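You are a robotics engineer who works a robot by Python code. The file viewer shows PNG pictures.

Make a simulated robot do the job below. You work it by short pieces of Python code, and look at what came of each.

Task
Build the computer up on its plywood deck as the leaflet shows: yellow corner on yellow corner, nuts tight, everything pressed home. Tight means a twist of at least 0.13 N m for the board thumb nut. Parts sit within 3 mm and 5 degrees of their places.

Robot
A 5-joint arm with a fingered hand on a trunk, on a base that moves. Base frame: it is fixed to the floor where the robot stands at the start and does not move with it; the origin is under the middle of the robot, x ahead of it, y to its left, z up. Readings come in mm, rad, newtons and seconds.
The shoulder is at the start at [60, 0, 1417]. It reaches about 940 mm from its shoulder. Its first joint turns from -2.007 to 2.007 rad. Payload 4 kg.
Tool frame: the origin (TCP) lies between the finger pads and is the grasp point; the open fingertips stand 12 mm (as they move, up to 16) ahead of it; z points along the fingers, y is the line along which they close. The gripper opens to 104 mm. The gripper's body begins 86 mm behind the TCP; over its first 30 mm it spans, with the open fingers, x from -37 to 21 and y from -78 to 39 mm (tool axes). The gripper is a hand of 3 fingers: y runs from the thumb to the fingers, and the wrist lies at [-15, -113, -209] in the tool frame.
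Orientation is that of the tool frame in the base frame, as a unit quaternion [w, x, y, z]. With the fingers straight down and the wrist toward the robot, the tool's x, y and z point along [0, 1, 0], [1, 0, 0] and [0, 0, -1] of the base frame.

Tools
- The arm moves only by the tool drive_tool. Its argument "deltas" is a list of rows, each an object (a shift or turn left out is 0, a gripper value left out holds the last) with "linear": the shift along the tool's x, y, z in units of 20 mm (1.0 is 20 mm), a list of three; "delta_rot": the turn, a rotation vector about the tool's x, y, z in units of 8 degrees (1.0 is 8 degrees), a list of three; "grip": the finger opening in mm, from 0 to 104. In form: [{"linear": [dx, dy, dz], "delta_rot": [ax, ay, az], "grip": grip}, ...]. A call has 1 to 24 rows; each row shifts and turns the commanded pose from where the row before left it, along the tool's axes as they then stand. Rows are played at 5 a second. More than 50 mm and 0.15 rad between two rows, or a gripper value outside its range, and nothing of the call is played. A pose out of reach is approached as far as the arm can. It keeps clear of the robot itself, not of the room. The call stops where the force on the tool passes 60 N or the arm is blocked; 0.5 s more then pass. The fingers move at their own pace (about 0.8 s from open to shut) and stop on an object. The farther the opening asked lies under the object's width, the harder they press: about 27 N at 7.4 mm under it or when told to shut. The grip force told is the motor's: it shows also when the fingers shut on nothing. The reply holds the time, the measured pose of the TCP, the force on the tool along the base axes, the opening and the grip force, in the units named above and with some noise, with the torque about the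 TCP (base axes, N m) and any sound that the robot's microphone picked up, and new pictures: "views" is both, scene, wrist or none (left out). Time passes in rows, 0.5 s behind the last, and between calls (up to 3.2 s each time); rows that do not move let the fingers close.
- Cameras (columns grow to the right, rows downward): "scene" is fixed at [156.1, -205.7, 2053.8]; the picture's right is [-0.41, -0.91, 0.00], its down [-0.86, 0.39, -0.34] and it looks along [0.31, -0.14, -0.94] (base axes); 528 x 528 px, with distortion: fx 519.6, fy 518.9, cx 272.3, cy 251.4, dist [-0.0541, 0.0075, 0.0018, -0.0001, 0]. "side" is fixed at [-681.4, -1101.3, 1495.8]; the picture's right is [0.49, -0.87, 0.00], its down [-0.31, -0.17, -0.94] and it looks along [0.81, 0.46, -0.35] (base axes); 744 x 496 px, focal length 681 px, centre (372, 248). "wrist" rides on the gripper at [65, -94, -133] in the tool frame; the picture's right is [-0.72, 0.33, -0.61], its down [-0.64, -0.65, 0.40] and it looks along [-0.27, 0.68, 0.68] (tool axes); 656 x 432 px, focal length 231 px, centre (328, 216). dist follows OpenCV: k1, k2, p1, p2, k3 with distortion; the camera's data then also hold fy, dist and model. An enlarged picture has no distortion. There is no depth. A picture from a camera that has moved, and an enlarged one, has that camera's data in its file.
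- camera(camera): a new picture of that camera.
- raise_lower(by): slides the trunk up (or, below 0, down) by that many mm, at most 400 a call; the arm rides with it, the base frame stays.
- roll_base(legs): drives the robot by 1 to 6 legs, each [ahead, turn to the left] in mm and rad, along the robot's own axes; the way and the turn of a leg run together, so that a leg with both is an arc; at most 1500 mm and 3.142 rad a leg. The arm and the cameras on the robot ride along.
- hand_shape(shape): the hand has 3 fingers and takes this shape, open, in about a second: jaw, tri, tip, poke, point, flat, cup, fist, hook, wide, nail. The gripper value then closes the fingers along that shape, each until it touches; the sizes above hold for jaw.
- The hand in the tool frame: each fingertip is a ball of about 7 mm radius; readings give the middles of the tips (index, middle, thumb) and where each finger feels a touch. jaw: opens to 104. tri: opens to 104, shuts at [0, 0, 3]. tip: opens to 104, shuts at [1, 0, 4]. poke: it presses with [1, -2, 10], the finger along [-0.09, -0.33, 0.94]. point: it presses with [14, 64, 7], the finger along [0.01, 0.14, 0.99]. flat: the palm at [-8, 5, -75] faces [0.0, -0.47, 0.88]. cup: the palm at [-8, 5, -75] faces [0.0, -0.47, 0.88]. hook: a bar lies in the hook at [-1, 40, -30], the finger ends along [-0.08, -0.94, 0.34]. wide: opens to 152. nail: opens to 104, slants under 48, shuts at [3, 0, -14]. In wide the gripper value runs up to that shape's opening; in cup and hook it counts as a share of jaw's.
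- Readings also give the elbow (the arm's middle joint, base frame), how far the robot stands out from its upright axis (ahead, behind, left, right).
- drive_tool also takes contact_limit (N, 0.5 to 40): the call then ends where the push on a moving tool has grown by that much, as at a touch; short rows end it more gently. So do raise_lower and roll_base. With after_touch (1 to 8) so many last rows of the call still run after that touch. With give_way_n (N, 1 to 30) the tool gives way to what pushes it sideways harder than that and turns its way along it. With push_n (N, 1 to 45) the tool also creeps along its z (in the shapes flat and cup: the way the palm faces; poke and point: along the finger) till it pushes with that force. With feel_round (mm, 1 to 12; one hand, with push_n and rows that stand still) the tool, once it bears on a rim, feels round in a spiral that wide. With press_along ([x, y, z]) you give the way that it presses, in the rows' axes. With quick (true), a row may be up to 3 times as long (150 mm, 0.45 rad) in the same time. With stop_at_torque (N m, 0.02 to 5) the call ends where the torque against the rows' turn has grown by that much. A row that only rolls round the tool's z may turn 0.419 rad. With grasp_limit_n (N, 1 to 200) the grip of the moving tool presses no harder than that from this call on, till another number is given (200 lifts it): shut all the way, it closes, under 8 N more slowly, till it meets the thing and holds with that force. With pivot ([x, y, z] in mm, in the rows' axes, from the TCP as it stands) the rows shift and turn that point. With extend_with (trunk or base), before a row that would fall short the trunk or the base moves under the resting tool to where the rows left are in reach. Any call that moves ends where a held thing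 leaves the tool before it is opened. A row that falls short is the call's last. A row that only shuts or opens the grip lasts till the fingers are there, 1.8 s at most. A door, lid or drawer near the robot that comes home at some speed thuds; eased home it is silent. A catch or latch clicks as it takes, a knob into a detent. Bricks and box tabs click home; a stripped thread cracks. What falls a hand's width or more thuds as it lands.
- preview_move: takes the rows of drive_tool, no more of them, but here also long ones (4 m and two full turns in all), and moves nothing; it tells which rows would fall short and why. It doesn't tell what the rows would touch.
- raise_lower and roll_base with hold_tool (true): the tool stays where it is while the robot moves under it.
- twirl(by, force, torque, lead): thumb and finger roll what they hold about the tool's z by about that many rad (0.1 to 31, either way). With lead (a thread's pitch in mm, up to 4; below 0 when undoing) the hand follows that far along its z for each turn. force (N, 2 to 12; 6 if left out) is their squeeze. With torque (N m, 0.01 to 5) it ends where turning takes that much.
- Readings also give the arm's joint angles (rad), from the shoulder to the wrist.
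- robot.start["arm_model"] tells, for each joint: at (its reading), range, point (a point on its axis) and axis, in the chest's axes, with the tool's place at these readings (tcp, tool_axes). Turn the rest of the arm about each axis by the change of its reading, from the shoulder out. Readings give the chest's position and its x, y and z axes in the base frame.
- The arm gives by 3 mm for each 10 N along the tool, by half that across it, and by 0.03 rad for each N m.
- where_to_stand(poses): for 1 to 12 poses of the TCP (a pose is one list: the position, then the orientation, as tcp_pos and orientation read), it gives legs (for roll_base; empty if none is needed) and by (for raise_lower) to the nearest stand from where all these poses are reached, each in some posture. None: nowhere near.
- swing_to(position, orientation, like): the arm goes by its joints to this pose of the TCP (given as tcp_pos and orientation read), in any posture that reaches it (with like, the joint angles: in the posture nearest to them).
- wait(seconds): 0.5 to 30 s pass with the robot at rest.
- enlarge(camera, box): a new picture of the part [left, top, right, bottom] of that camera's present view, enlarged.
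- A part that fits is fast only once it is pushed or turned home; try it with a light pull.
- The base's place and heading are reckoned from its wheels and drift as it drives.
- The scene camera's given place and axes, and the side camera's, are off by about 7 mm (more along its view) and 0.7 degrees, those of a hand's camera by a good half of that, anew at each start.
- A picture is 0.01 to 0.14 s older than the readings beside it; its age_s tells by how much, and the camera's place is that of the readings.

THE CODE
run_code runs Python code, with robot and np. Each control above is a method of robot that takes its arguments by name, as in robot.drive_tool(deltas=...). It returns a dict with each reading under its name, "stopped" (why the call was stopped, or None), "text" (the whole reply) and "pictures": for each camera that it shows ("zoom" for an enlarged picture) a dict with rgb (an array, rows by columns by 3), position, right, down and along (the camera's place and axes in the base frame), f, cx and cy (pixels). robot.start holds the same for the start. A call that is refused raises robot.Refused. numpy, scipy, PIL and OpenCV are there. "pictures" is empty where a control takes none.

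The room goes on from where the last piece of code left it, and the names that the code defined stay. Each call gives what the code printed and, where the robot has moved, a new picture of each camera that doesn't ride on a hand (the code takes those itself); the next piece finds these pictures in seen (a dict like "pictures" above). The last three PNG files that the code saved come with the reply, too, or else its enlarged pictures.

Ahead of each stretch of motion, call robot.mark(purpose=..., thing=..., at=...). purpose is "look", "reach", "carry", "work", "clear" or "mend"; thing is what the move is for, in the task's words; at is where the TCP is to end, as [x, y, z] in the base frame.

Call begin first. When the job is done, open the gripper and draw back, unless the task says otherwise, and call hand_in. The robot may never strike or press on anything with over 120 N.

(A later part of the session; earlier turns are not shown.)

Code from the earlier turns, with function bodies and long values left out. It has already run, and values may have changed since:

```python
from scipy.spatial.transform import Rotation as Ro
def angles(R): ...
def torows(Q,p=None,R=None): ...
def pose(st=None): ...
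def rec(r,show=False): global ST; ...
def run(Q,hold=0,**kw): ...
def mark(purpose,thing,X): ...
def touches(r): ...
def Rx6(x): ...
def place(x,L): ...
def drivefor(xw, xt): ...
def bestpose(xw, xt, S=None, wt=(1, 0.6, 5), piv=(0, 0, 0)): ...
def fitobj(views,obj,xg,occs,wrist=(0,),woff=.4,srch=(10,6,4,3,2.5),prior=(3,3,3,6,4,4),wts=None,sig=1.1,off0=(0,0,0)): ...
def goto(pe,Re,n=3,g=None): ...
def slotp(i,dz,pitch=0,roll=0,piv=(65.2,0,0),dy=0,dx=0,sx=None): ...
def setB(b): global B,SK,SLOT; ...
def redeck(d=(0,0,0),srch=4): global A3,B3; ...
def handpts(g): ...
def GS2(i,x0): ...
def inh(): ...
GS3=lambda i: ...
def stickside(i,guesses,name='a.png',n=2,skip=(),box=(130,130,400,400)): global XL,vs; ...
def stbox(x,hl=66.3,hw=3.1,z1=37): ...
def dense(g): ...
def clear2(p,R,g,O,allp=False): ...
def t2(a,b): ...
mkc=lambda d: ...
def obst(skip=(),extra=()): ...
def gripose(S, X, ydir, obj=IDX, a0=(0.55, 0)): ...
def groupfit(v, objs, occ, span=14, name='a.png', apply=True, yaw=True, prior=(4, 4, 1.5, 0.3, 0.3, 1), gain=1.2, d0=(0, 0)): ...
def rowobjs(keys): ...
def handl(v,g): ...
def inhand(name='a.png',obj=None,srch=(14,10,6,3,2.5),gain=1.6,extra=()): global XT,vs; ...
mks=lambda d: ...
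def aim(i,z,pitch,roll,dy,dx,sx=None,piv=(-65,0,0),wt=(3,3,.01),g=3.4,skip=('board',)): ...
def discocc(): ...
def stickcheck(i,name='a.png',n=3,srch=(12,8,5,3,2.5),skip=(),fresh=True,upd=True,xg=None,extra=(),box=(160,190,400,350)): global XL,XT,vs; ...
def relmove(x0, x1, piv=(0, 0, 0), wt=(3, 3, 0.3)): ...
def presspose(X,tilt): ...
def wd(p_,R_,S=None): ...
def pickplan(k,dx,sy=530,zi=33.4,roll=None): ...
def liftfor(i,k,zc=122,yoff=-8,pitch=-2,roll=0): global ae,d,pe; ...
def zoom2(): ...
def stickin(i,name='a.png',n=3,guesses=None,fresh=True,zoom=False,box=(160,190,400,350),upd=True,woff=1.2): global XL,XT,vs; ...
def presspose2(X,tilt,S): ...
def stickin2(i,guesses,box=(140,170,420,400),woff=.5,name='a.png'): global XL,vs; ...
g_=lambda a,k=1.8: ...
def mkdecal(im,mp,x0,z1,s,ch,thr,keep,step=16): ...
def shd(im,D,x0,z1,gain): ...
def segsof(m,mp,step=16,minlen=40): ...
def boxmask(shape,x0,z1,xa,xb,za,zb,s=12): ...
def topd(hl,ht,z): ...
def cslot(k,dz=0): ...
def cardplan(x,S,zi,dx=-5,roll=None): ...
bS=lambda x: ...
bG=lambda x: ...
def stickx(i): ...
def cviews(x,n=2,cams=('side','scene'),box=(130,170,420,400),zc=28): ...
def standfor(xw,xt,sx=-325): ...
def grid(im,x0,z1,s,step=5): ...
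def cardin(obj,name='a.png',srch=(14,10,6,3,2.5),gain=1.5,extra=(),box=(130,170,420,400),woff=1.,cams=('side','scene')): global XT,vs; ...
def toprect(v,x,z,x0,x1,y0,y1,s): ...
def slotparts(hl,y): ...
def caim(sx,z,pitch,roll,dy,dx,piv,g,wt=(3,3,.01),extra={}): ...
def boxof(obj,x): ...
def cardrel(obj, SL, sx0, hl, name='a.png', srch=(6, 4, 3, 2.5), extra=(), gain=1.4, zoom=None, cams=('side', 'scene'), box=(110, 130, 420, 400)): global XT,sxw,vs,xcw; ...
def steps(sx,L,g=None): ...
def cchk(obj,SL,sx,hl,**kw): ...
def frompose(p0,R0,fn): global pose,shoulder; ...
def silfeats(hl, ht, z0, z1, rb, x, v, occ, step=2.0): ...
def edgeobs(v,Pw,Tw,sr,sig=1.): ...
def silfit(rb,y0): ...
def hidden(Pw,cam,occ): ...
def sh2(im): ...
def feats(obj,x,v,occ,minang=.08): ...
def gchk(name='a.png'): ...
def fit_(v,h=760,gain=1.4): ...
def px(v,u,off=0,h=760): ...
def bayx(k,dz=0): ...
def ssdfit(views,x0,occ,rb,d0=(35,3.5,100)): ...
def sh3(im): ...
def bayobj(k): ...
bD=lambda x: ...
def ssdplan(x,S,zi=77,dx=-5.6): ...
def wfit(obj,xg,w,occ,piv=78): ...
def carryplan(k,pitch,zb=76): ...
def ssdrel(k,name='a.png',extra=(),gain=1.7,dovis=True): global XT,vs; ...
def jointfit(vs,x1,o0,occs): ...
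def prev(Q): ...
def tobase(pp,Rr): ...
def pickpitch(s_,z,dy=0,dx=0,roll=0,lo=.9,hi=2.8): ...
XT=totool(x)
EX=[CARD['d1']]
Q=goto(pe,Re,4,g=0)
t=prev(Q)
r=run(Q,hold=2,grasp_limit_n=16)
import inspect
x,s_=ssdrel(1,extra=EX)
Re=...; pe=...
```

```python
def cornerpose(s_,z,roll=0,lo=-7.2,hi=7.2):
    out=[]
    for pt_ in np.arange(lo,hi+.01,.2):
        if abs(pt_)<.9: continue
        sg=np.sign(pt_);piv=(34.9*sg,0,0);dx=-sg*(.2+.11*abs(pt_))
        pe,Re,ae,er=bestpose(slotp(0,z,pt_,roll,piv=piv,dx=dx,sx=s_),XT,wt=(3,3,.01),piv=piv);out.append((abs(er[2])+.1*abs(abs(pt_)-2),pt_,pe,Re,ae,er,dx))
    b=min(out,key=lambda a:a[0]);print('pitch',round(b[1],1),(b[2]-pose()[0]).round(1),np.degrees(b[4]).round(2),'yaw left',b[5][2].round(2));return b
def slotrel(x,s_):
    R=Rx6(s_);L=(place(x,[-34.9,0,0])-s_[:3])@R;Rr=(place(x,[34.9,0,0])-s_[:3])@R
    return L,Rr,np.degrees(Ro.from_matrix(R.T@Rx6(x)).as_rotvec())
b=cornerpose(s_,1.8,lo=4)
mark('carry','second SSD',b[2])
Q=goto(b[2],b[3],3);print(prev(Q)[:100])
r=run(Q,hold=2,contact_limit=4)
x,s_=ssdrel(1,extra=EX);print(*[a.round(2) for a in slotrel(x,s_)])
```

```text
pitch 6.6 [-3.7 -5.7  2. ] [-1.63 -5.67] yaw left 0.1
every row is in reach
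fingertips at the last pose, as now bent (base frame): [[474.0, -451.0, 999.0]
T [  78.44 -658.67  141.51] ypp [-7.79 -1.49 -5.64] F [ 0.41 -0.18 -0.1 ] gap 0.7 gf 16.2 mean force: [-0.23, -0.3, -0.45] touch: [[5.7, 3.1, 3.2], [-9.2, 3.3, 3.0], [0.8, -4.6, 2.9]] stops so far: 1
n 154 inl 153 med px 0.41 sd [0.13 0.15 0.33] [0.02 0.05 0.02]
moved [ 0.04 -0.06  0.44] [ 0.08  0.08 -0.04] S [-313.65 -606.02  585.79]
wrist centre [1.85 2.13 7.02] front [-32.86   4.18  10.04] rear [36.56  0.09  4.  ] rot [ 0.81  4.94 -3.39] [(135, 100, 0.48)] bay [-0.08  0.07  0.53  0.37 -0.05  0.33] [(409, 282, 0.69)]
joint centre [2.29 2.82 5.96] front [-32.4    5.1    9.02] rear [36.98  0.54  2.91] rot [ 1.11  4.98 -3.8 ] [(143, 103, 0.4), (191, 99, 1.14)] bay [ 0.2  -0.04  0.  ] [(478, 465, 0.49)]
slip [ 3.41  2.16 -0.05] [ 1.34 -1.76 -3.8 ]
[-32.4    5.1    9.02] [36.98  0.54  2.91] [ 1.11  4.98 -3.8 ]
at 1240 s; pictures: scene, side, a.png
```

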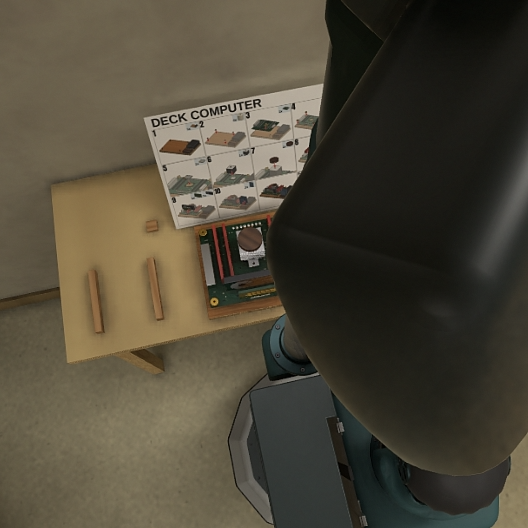

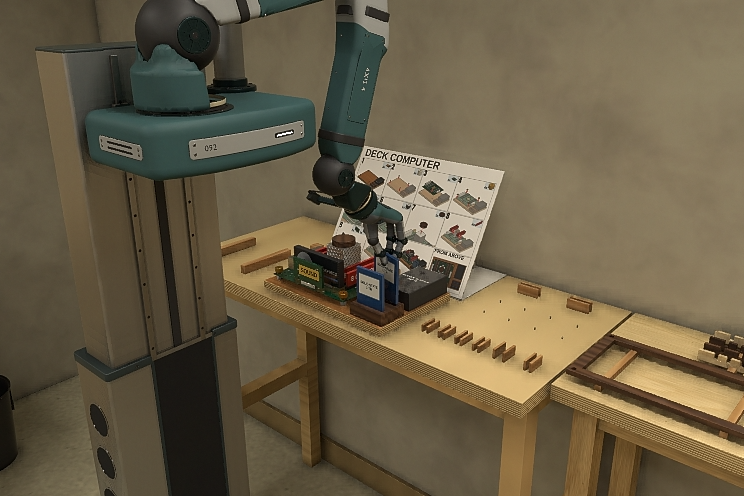

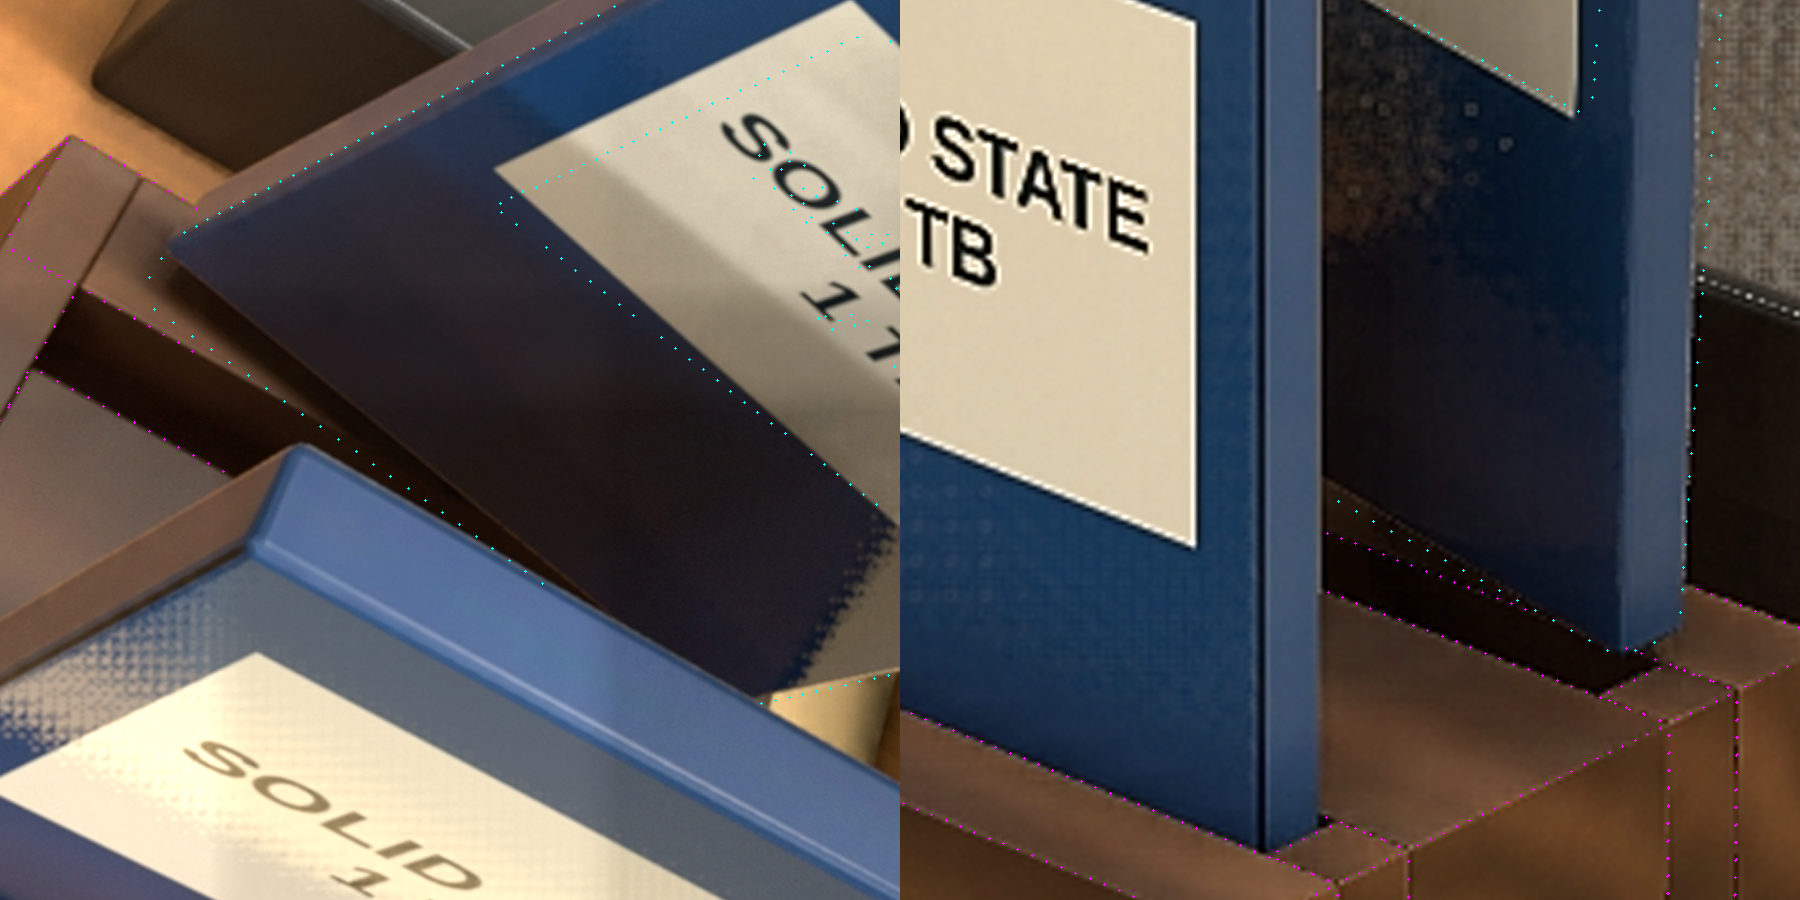

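```python
def wfit(obj,xg,w,occ,piv=85):
    best=None;Rg=Rx6(xg)
    for rl,yw in ((0,0),(0,-5),(0,5),(2.5,-5),(-2.5,5),(2.5,5),(-2.5,-5),(2.5,0),(-2.5,0),(2,-10),(-2,10),(-2,-10),(2,10),(5,-5),(-5,5),(5,5),(-5,-5)):
        Rn=Rg@Ro.from_euler('xz',[rl,yw],degrees=True).as_matrix();c_=place(xg,[0,0,piv]);x0=np.r_[c_-Rn@[0,0,piv],Ro.from_matrix(Rn).as_rotvec()*100]
        x,_,inf,E=fitobj([w],obj,x0,[occ],srch=(24,14,8,4,2.5),woff=.01)
        if best is None or inf[0][0][1]>best[2][0][0][1]: best=(x,E,inf)
        if len(E[0]) and inf[0][0][1]>.8*len(E[0][0]): break
    return best
x,s_=ssdrel(1,extra=EX);print(*[a.round(2) for a in slotrel(x,s_)]);print(XT[0].round(2),XT[1].round(3))
```

```text
n 153 inl 153 med px 0.41 sd [0.13 0.15 0.33] [0.02 0.05 0.02]
moved [-0. -0. -0.] [ 0.08  0.08 -0.04] S [-313.65 -606.02  585.79]
wrist centre [1.78 5.   6.35] front [-32.75   9.41   8.91] rear [36.31  0.6   3.79] rot [ 2.94  4.03 -7.36] [(289, 264, 0.33)] bay [-0.01  0.07  0.53  0.09  0.24  0.36] [(423, 284, 0.66)]
joint centre [1.99 5.33 5.46] front [-32.53   9.7    8.19] rear [36.51  0.96  2.74] rot [ 2.69  4.32 -7.31] [(293, 252, 0.43), (283, 280, 0.29)] bay [0.18 0.01 0.  ] [(483, 466, 0.49)]
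slip [-0.3   2.58 -0.5 ] [ 1.75 -0.64 -3.44]
[-32.53   9.7    8.19] [36.51  0.96  2.74] [ 2.69  4.32 -7.31]
[ 9.22 -5.39 87.64] [[-0.99 -0.02 -0.1 ]
 [-0.03  1.    0.06]
 [ 0.1   0.06 -0.99]]
at 1240 s; pictures: a.png
```

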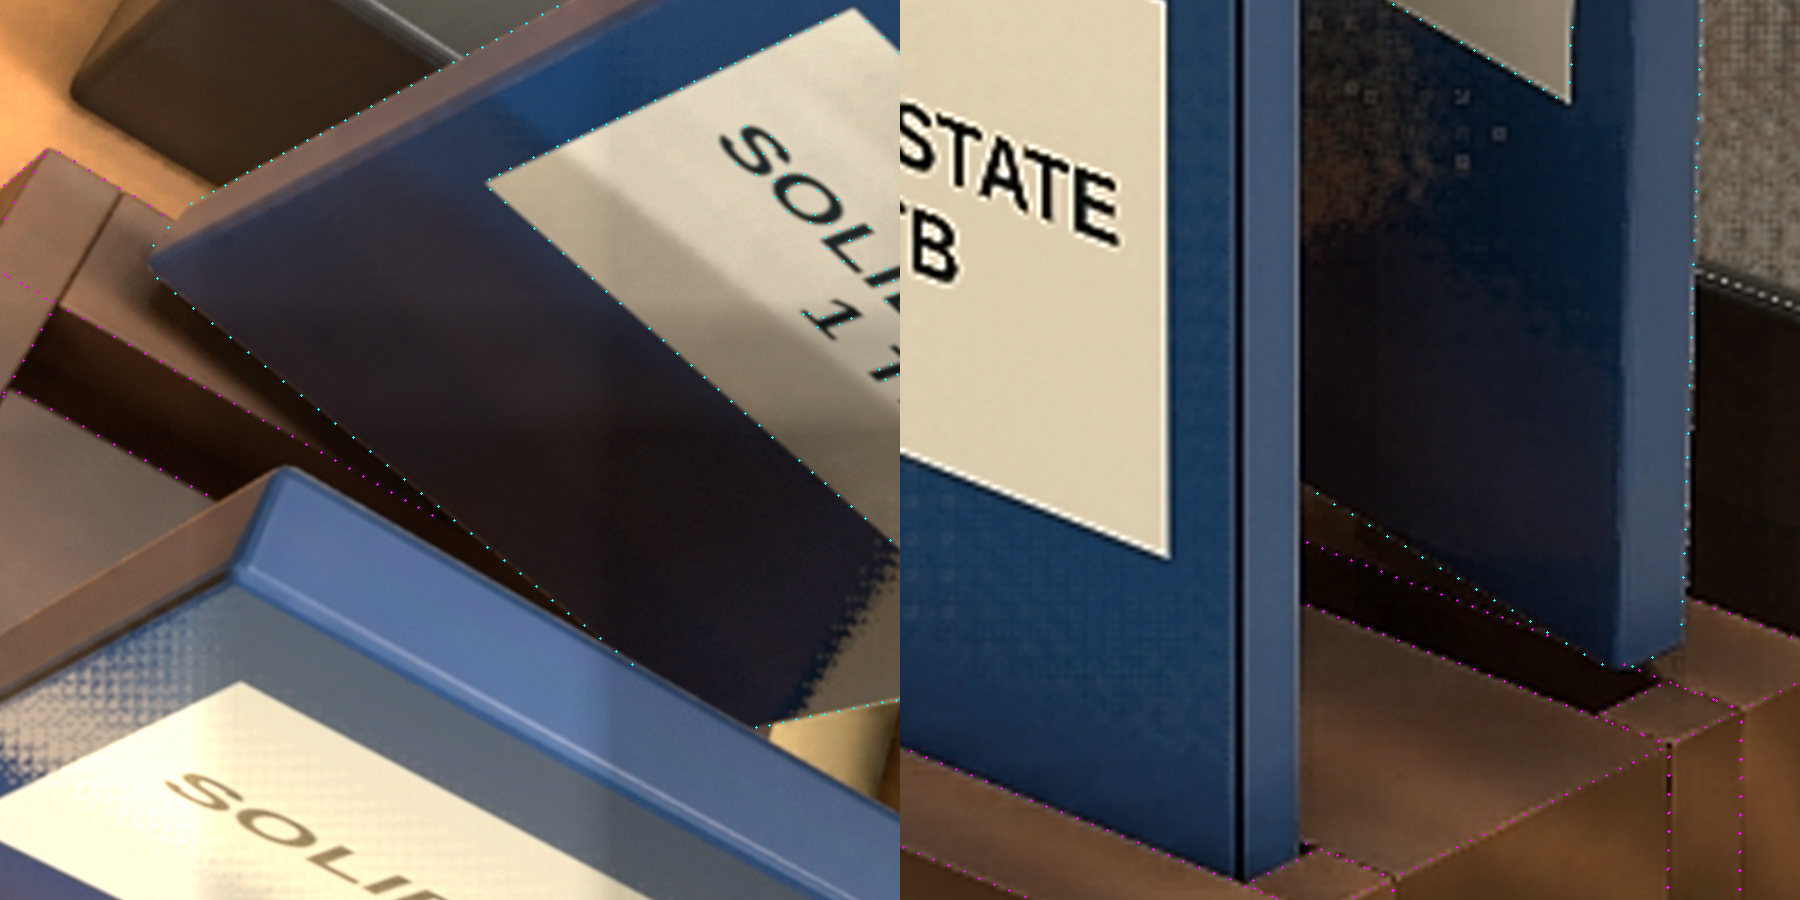

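```python
b=cornerpose(s_,2.6)
mark('carry','second SSD',b[2])
Q=goto(b[2],b[3],4);print(prev(Q)[:30])
r=run(Q,hold=3,contact_limit=4,grasp_limit_n=7)
print([l for l in r['text'].split('\n') if l.startswith('fingertips')])
x,s_=ssdrel(1,extra=EX);print(*[a.round(2) for a in slotrel(x,s_)]);print(XT[0].round(2),XT[1].round(3))
```

```text
pitch -1.0 [ 0.2  9.7 -1.9] [-6.92 -3.09] yaw left 1.11
every row is in reach
fingerti
T [  78.97 -649.97  140.88] ypp [ 1.13 -6.97 -2.91] F [ 0.2   0.11 -0.3 ] gap 0.8 gf 7.2 mean force: [-0.23, 0.22, -0.29] touch: [[6.3, 4.2, 3.4], [-9.8, 1.8, 3.1], [1.7, -4.2, 2.8]] stops so far: 1
['fingertips: [[5.8, 6.6, 2.7], [-10.5, 4.4, 3.2], [0.4, -7.1, 2.8]]']
n 162 inl 162 med px 0.41 sd [0.12 0.13 0.35] [0.02 0.05 0.02]
moved [ 0.02  0.45 -0.77] [0.09 0.13 0.02] S [-313.69 -605.61  585.02]
wrist centre [-0.61  3.28  3.72] front [-35.45   5.19   3.13] rear [34.23  1.37  4.31] rot [ 1.98 -1.02 -3.12] [(262, 242, 0.29)] bay [0.18 0.04 0.32 0.04 0.14 0.29] [(400, 275, 0.59)]
joint centre [-0.34  3.58  2.91] front [-35.18   5.53   2.4 ] rear [34.5   1.64  3.43] rot [ 1.82 -0.89 -3.18] [(267, 243, 0.48), (283, 281, 0.29)] bay [ 0.23 -0.01  0.  ] [(499, 485, 0.49)]
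slip [-1.16  3.03 -0.6 ] [ 1.97  0.15 -4.39]
[-35.18   5.53   2.4 ] [34.5   1.64  3.43] [ 1.82 -0.89 -3.18]
[10.32 -2.34 88.27] [[-0.99 -0.1  -0.1 ]
 [-0.1   0.99  0.02]
 [ 0.1   0.03 -0.99]]
at 1241 s; pictures: scene, side, a.png
```

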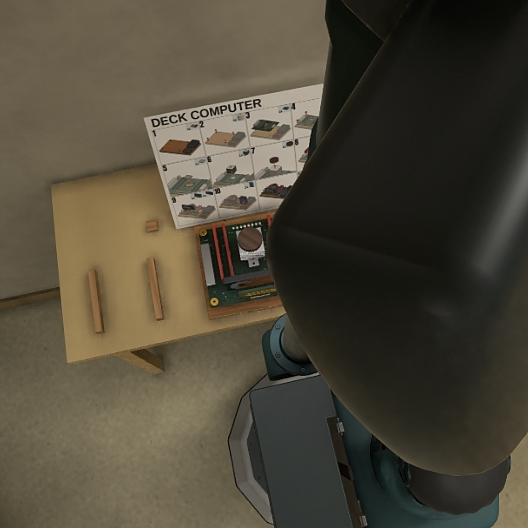

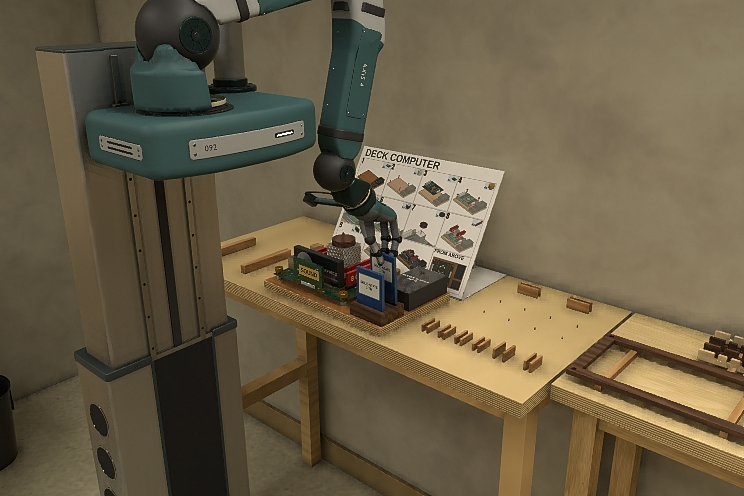

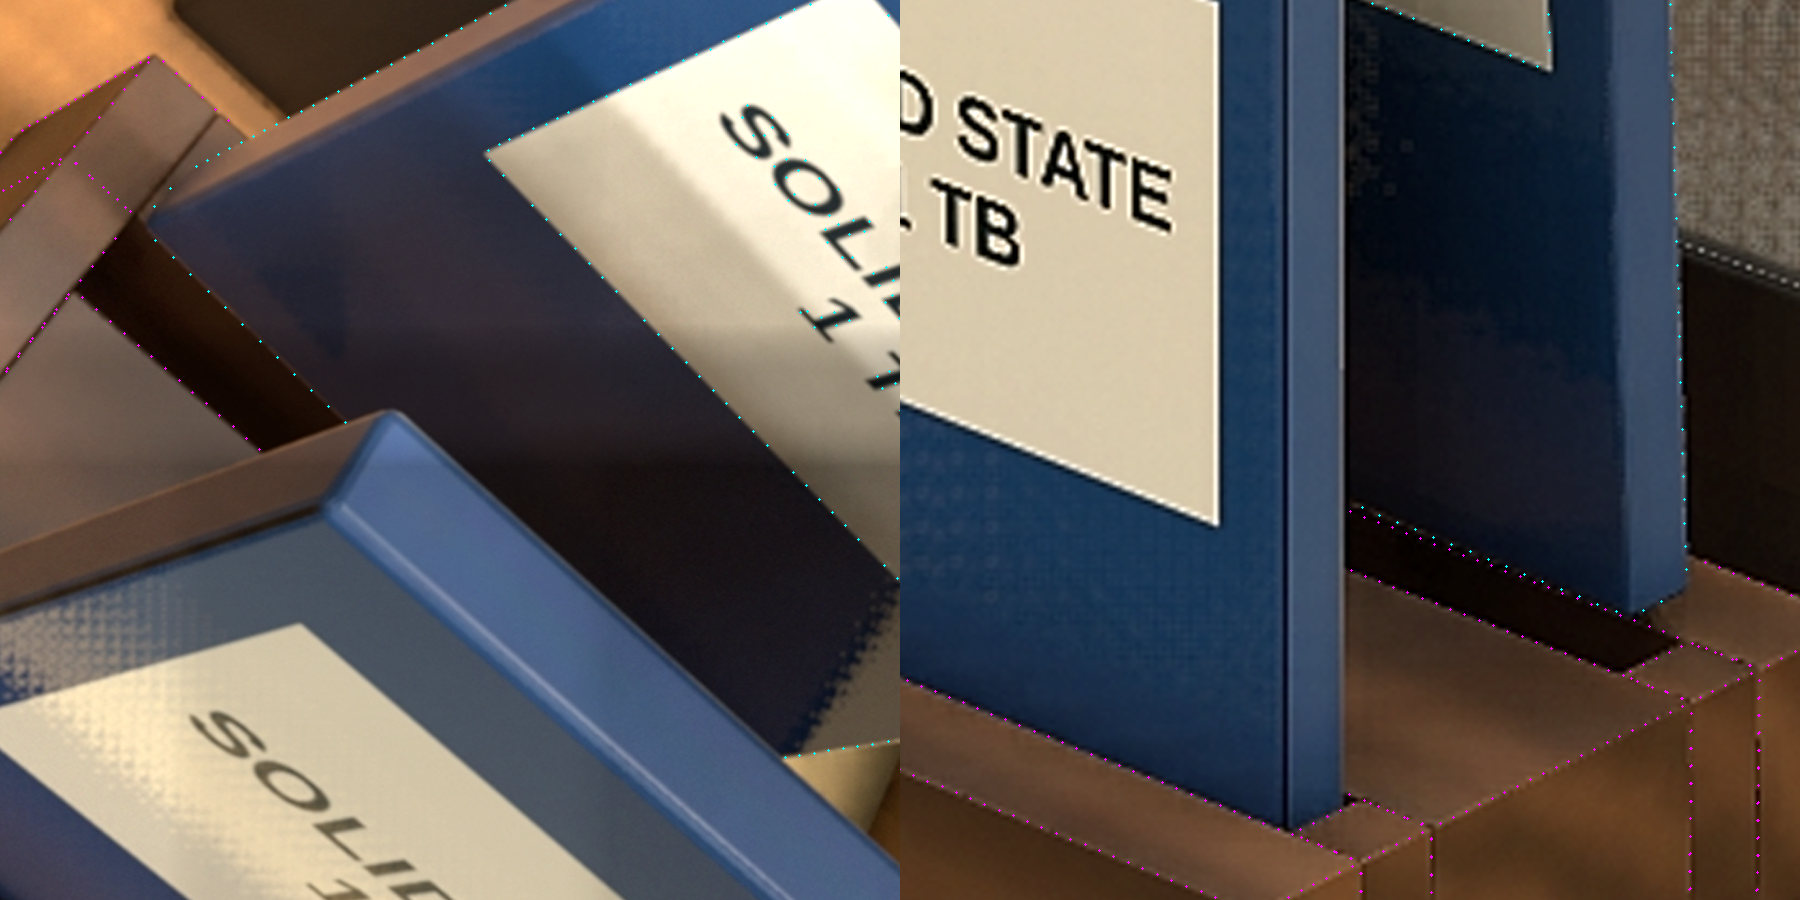

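```python
def enter(x,s_,tol=1.3):
    L,Rr,a=slotrel(x,s_);lowR=Rr[2]<L[2];c=Rr if lowR else L;sg=1 if lowR else -1
    if abs(a[2])>max(.6,min(tol,.4*abs(a[1]))) or abs(c[1])>1.2 or abs(a[1])<.7: print('not lined up');return None
    wantx=sg*(34.9-.15-.06*abs(a[1]));dx=wantx-c[0];dy=-(.75*c[1]+.25*(L if lowR else Rr)[1])
    h=c[2];print('corr',round(dx,2),round(dy,2),round(h,2))
    return run(steps(s_,[[dx,dy,min(0,.7-h)],[0,0,-1.4],[0,0,-1.6],[0,0,-2],[0,0,-2]]),hold=2,contact_limit=3)
b=cornerpose(s_,1.8)
mark('carry','second SSD',b[2])
Q=goto(b[2],b[3],3);print(prev(Q)[:22])
r=run(Q,hold=2,contact_limit=4)
x,s_=ssdrel(1,extra=EX);print(*[a.round(2) for a in slotrel(x,s_)]);print(XT[0].round(2),XT[1].round(3))
```

```text
pitch -2.8 [-0.8  2.1  0.6] [-8.73 -0.88] yaw left -0.12
every row is in reach

T [  78.37 -646.28  140.07] ypp [ 4.27 -8.61 -1.  ] F [ 0.78  0.53 -0.7 ] gap 0.9 gf 7.3 mean force: [0.13, -0.03, -0.92] touch: [[5.6, 3.1, 3.1], [-9.9, 2.3, 4.3], [-0.2, -3.2, 2.7]] stops so far: 1
n 160 inl 158 med px 0.44 sd [0.12 0.14 0.36] [0.02 0.06 0.02]
moved [-0.31 -0.54  0.18] [ 0.13  0.18 -0.11] S [-314.09 -606.15  585.2 ]
wrist centre [ 0.08 -0.06  3.76] front [-34.78  -0.35   2.06] rear [34.93  0.23  5.45] rot [ 0.51 -2.79  0.49] [(260, 243, 0.3)] bay [ 0.22  0.04  0.57 -0.04 -0.03  0.53] [(397, 281, 0.52)]
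joint centre [0.33 0.27 3.24] front [-34.52  -0.11   1.56] rear [35.19  0.65  4.92] rot [ 0.4  -2.76  0.64] [(264, 242, 0.45), (282, 279, 0.29)] bay [ 0.21 -0.01  0.  ] [(495, 477, 0.49)]
slip [0.63 0.41 0.41] [ 0.31 -0.09  0.68]
[-34.52  -0.11   1.56] [35.19  0.65  4.92] [ 0.4  -2.76  0.64]
[ 9.6  -1.99 87.97] [[-0.99 -0.09 -0.1 ]
 [-0.09  1.    0.01]
 [ 0.1   0.02 -0.99]]
at 1243 s; pictures: scene, side, a.png
```

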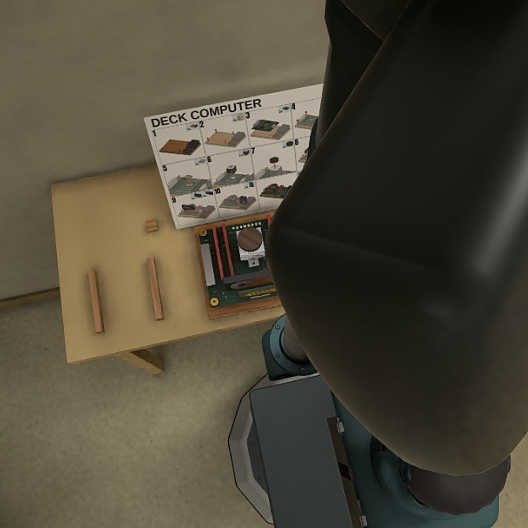

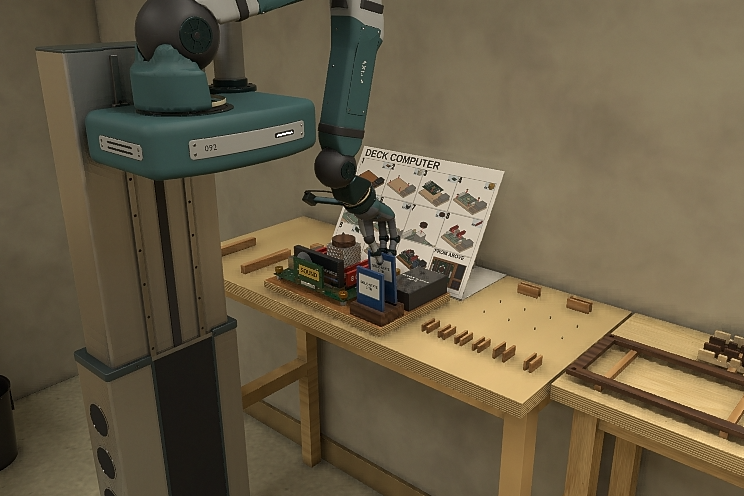

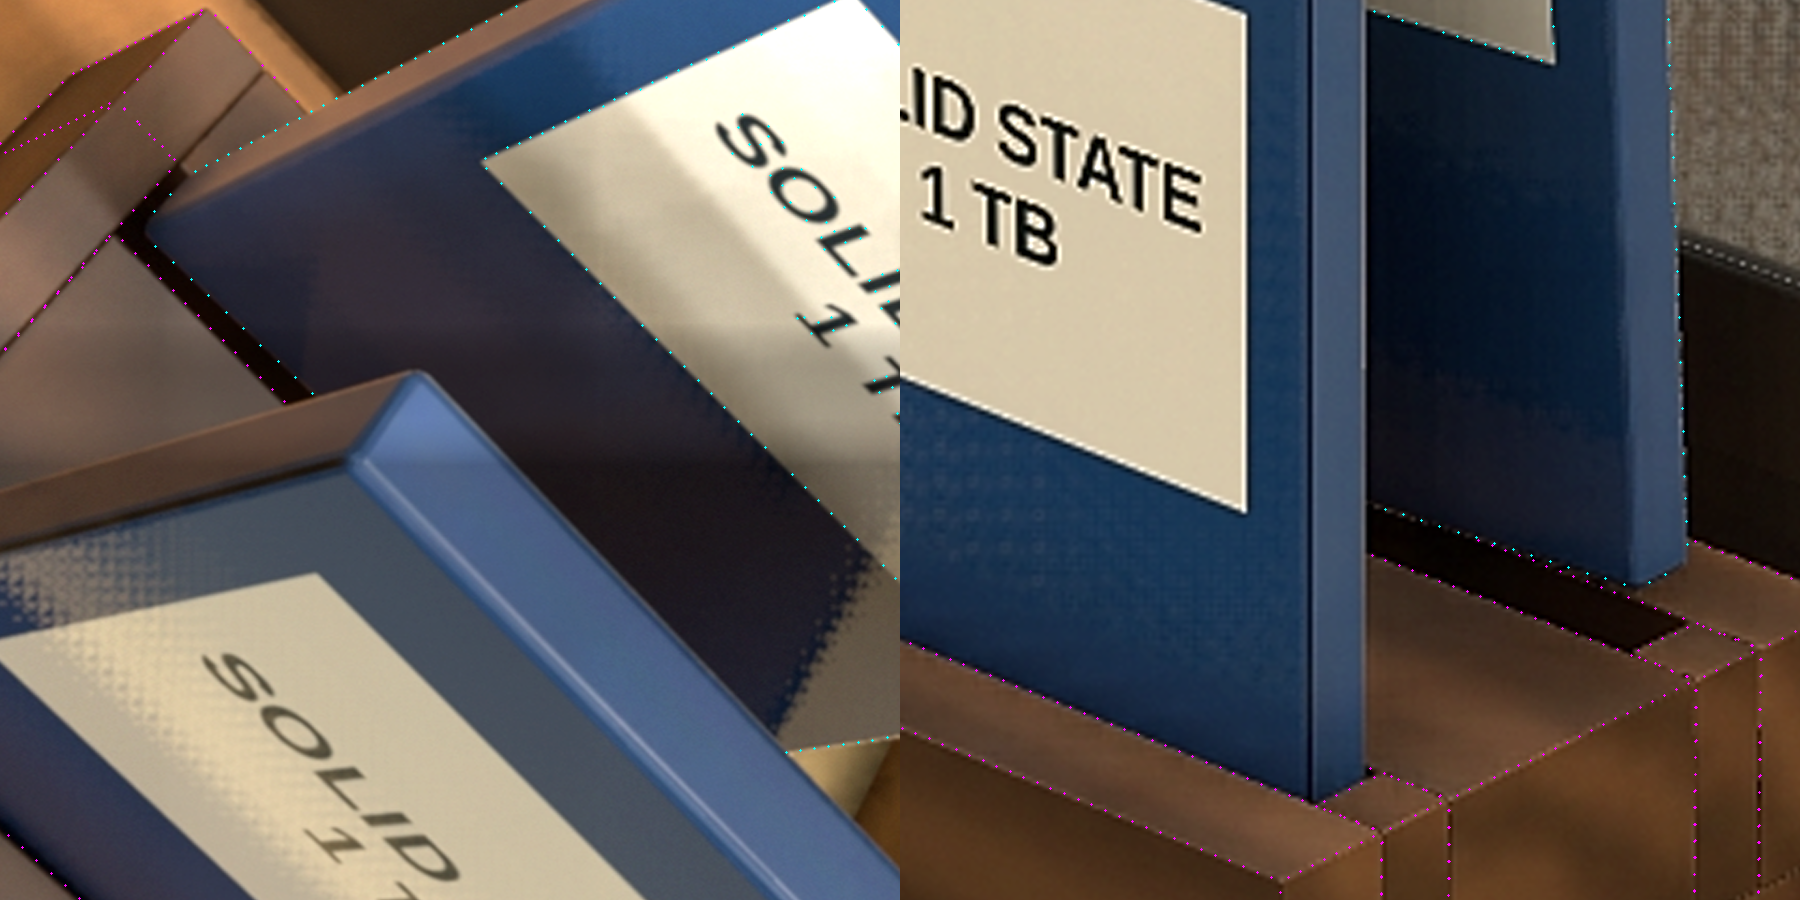

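```python
mark('carry','second SSD',pose()[0]+[0,0,-8])
r=run(steps(s_,[[-.1,-.1,-1.2],[0,0,-1.6],[-.05,-.05,-2],[0,0,-3]]),hold=2,contact_limit=3)
x,s_=ssdrel(1,extra=EX);print(*[a.round(2) for a in slotrel(x,s_)])
```

```text
T [  78.49 -647.67  132.62] ypp [ 4.15 -8.62 -1.05] F [-0.32  0.49 -1.2 ] gap 0.0 gf 6.7 mean force: [0.24, 0.07, -0.63] touch: [[6.0, 6.0, 3.5], [-8.2, 3.4, 6.0], [1.4, -3.5, 3.4]] stops so far: 1
n 152 inl 152 med px 0.45 sd [0.11 0.15 0.37] [0.02 0.06 0.02]
moved [-0.24  0.61 -0.11] [ 0.15  0.18 -0.04] S [-314.33 -605.53  585.09]
wrist centre [-0.09 -0.4  -4.8 ] front [-34.95  -0.94  -6.41] rear [34.76  0.13 -3.2 ] rot [-0.78 -2.64  0.87] [(256, 240, 0.31)] bay [ 0.11  0.05  0.87 -0.   -0.01  0.4 ] [(354, 281, 0.33)]
joint centre [ 0.16 -0.11 -5.02] front [-34.69  -0.74  -6.63] rear [35.02  0.51 -3.42] rot [-0.87 -2.64  1.01] [(260, 241, 0.31), (234, 234, 0.13)] bay [0.23 0.   0.  ] [(505, 487, 0.49)]
slip [-0.41 -0.77 -0.23] [-1.31  0.13  0.52]
[-34.69  -0.74  -6.63] [35.02  0.51 -3.42] [-0.87 -2.64  1.01]
at 1244 s; pictures: scene, side, a.png
```

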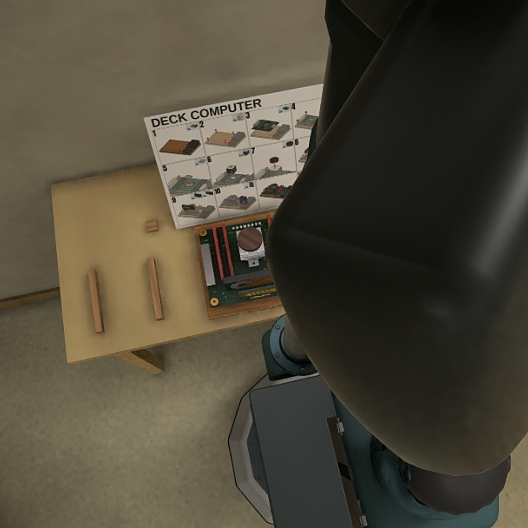

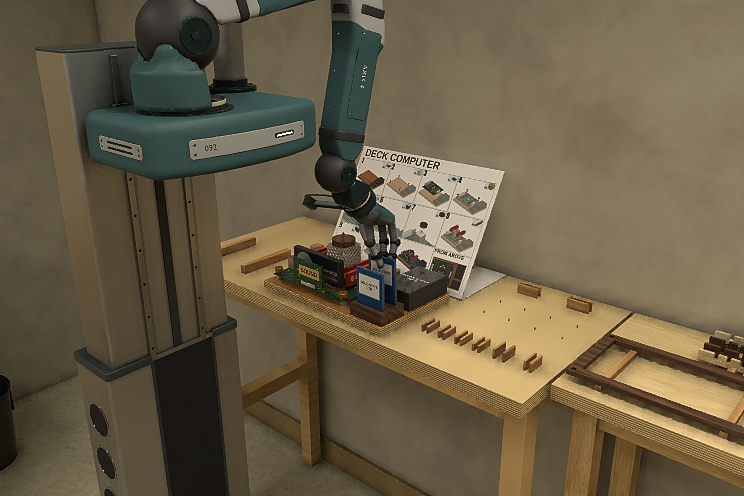

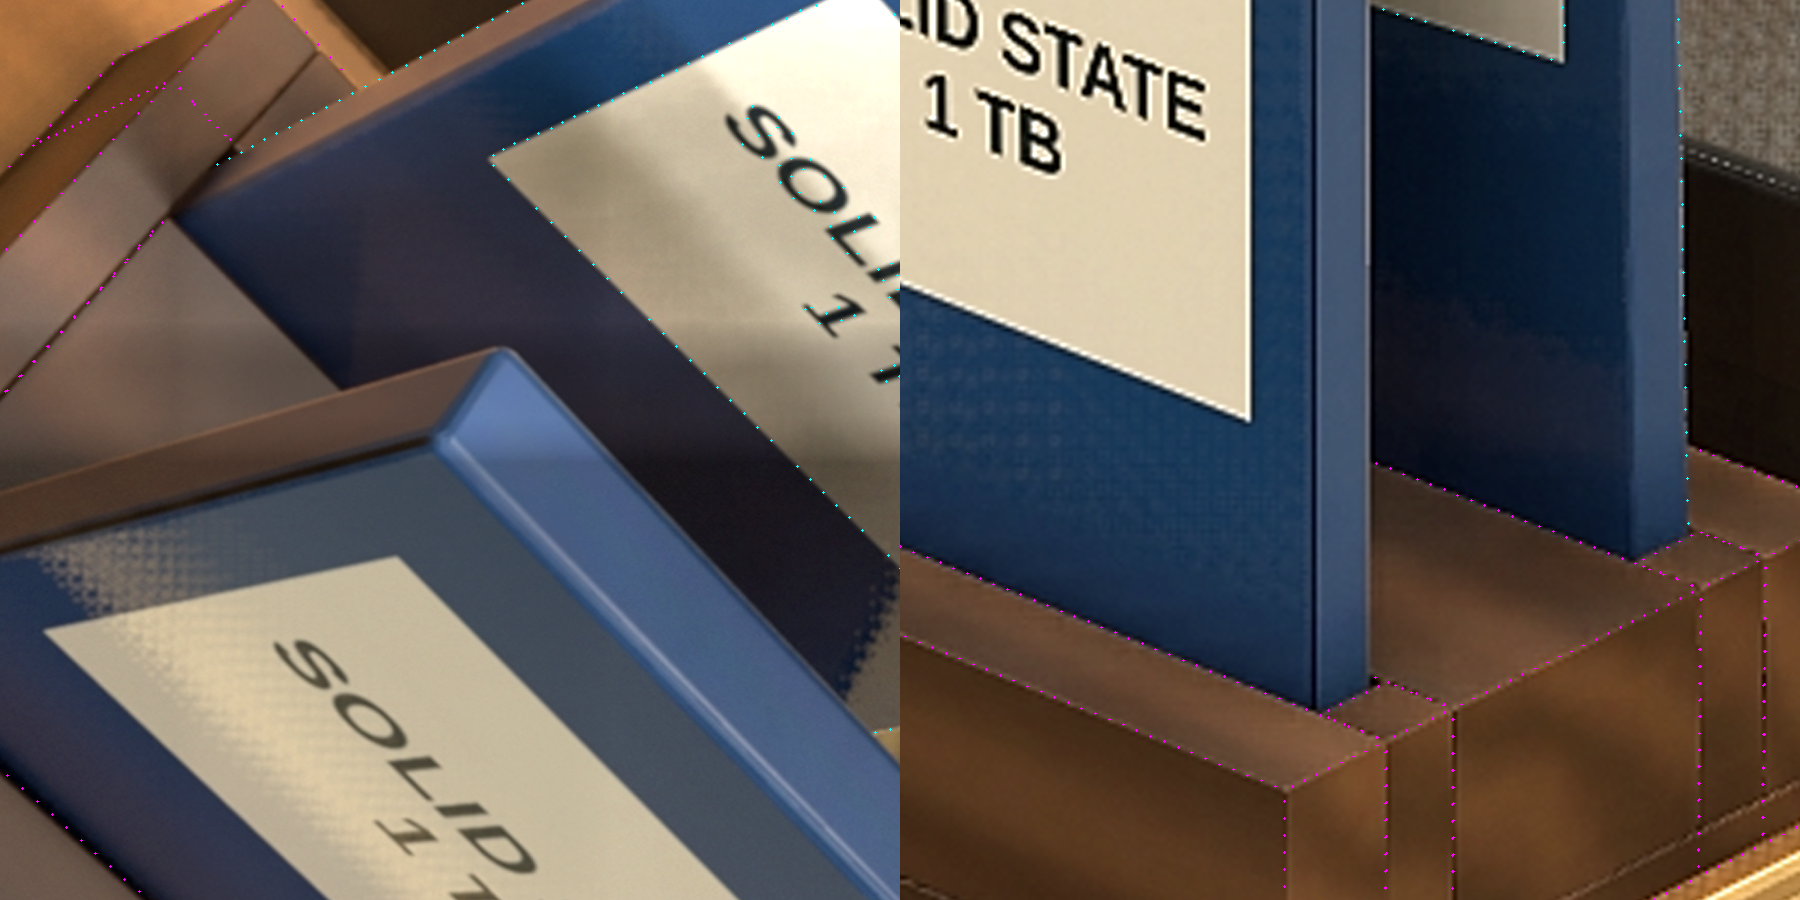

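```python
pe,Re,ae,er=relmove(x,slotp(0,-16.5,-.2,-.3,piv=(0,0,0),sx=s_),wt=(3,3,.05))
print((pe-pose()[0]).round(2),np.degrees(ae).round(2),er.round(2))
print(clear2(pe,Re,4,obst(('bay',)),True));print(clear2(pe+[0,0,-5],Re,4,obst(('bay',)),True))
Q=goto(pe,Re,5);print(prev(Q)[:22])
```

```text
[ -0.88  -3.56 -11.41] [-6.26 -1.85] [-0.   -0.   -3.02]
[('d1', (10.9, 16)), ('psu', (49.4, 0)), ('deck', (88.0, 0))]
[('d1', (8.2, 43)), ('psu', (45.0, 0)), ('deck', (83.0, 0))]
every row is in reach
at 1244 s; pictures: scene, side
```

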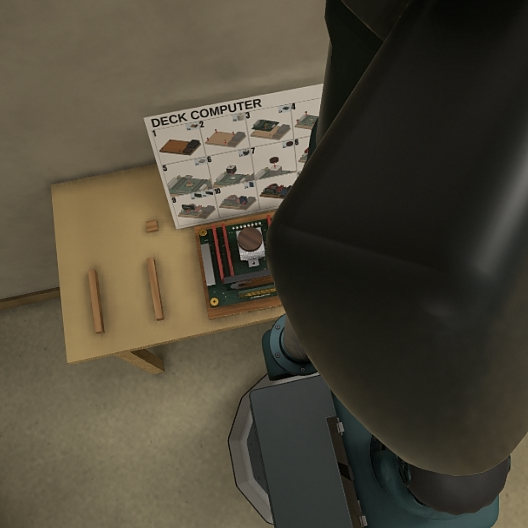

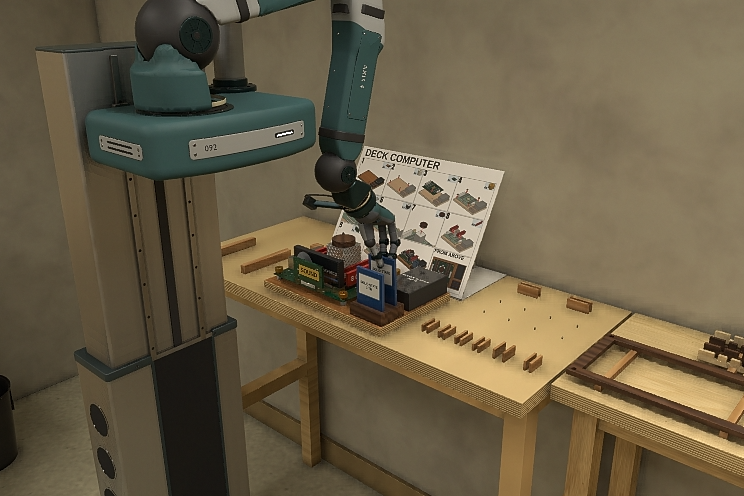

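```python
mark('carry','second SSD',pe)
r=run(Q,hold=2,contact_limit=5)
x,s_=ssdrel(1,extra=EX);print(*[a.round(2) for a in slotrel(x,s_)]);print(XT[0].round(2),XT[1].round(3))
```

```text
T [  76.09 -649.95  120.32] ypp [ 0.49 -6.42 -1.66] F [-0.08 -0.5  -0.1 ] gap 0.0 gf 6.9 mean force: [-0.01, -0.63, -0.32] touch: [[6.0, 4.3, 3.6], [-8.4, 3.4, 6.6], [0.8, -3.0, 3.3]] stops so far: 1
n 143 inl 142 med px 0.44 sd [0.1  0.16 0.34] [0.02 0.05 0.02]
moved [ 1.24 -0.22  0.29] [ 0.09  0.02 -0.03] S [-313.01 -605.76  585.38]
wrist centre [ -0.77  -0.38 -16.98] front [-35.66   0.08 -17.03] rear [ 34.13  -0.84 -16.94] rot [-0.04 -0.07 -0.76] [(243, 225, 0.3)] bay [-0.11  0.2   0.74 -0.14  0.16  0.36] [(382, 278, 0.47)]
joint centre [ -0.57  -0.24 -17.39] front [-35.47   0.14 -17.41] rear [ 34.33  -0.62 -17.36] rot [-0.25 -0.05 -0.62] [(241, 218, 0.35), (153, 150, 0.29)] bay [ 0.22 -0.    0.  ] [(485, 470, 0.48)]
slip [-0.53 -0.12 -0.53] [0.22 0.33 1.97]
[-35.47   0.14 -17.41] [ 34.33  -0.62 -17.36] [-0.25 -0.05 -0.62]
[10.7  -2.84 88.57] [[-0.99 -0.04 -0.11]
 [-0.05  1.    0.03]
 [ 0.11  0.04 -0.99]]
at 1246 s; pictures: scene, side, a.png
```

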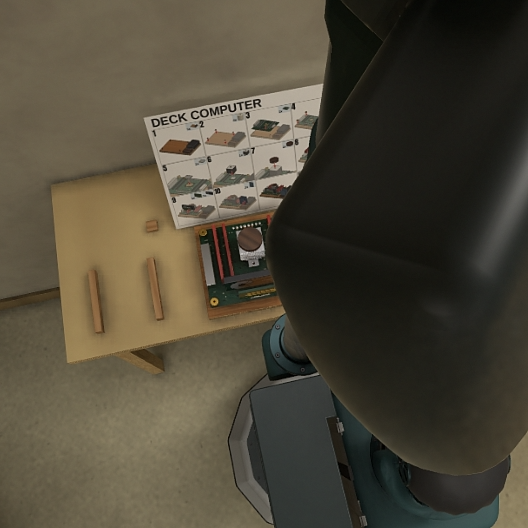

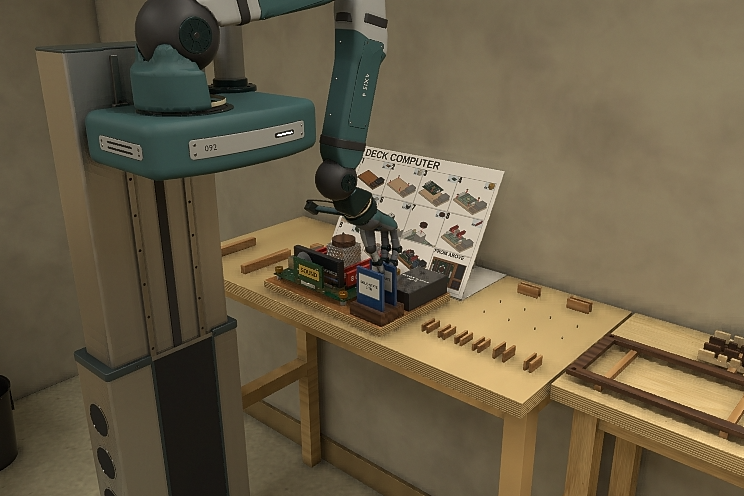

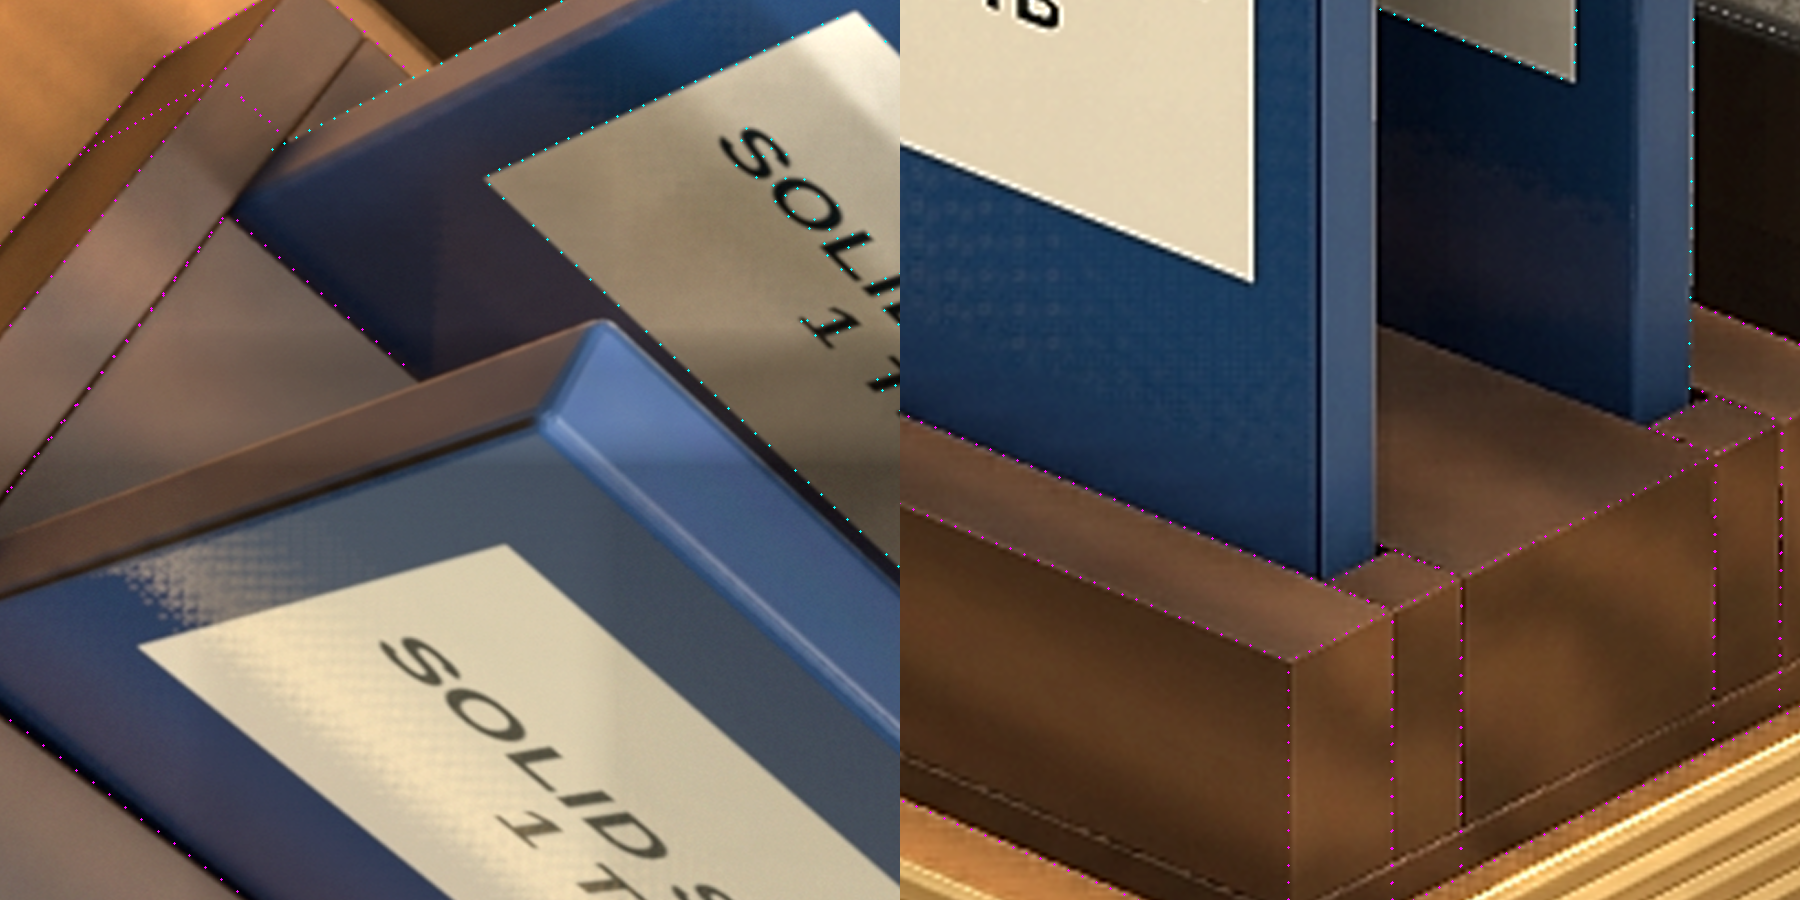

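```python
mark('work','second SSD',pose()[0]+[0,0,-10])
Q=steps(s_,[[.2,.1,-.2],[.15,0,-.4]]+[[0,-.08,-1.9]]*6);print(prev(Q)[:22])
r=run(Q,hold=0,contact_limit=24,grasp_limit_n=200)
x,s_=ssdrel(1,extra=EX);print(*[a.round(2) for a in slotrel(x,s_)])
```

```text
every row is in reach

T [  79.22 -651.19  114.95] ypp [ 0.38 -6.49 -2.17] F [-0.86  3.57 17.2 ] gap 0.0 gf 27.1 touch: [[6.3, 4.1, 3.2], [-6.5, 2.7, 6.4], [0.0, -2.5, 3.2]] heard: snap stops so far: 1
n 139 inl 139 med px 0.42 sd [0.09 0.14 0.34] [0.02 0.05 0.02]
moved [-1.47  0.31  0.34] [0.03 0.01 0.04] S [-316.06 -605.33  585.62]
wrist centre [ -0.41  -0.41 -21.19] front [-35.31  -0.49 -21.24] rear [ 34.49  -0.33 -21.13] rot [ 0.13 -0.09  0.13] [(212, 198, 0.31)] bay [-0.12  0.24  0.85 -0.06  0.28  0.26] [(357, 282, 0.42)]
joint centre [ -0.17  -0.22 -21.59] front [-35.07  -0.33 -21.6 ] rear [ 34.73  -0.11 -21.59] rot [-0.11 -0.01  0.18] [(218, 199, 0.33), (148, 146, 0.29)] bay [0.19 0.02 0.  ] [(483, 472, 0.49)]
slip [-0.4  -1.22  1.22] [-0.37  0.09  0.91]
[-35.07  -0.33 -21.6 ] [ 34.73  -0.11 -21.59] [-0.11 -0.01  0.18]
at 1248 s; pictures: scene, side, a.png
```

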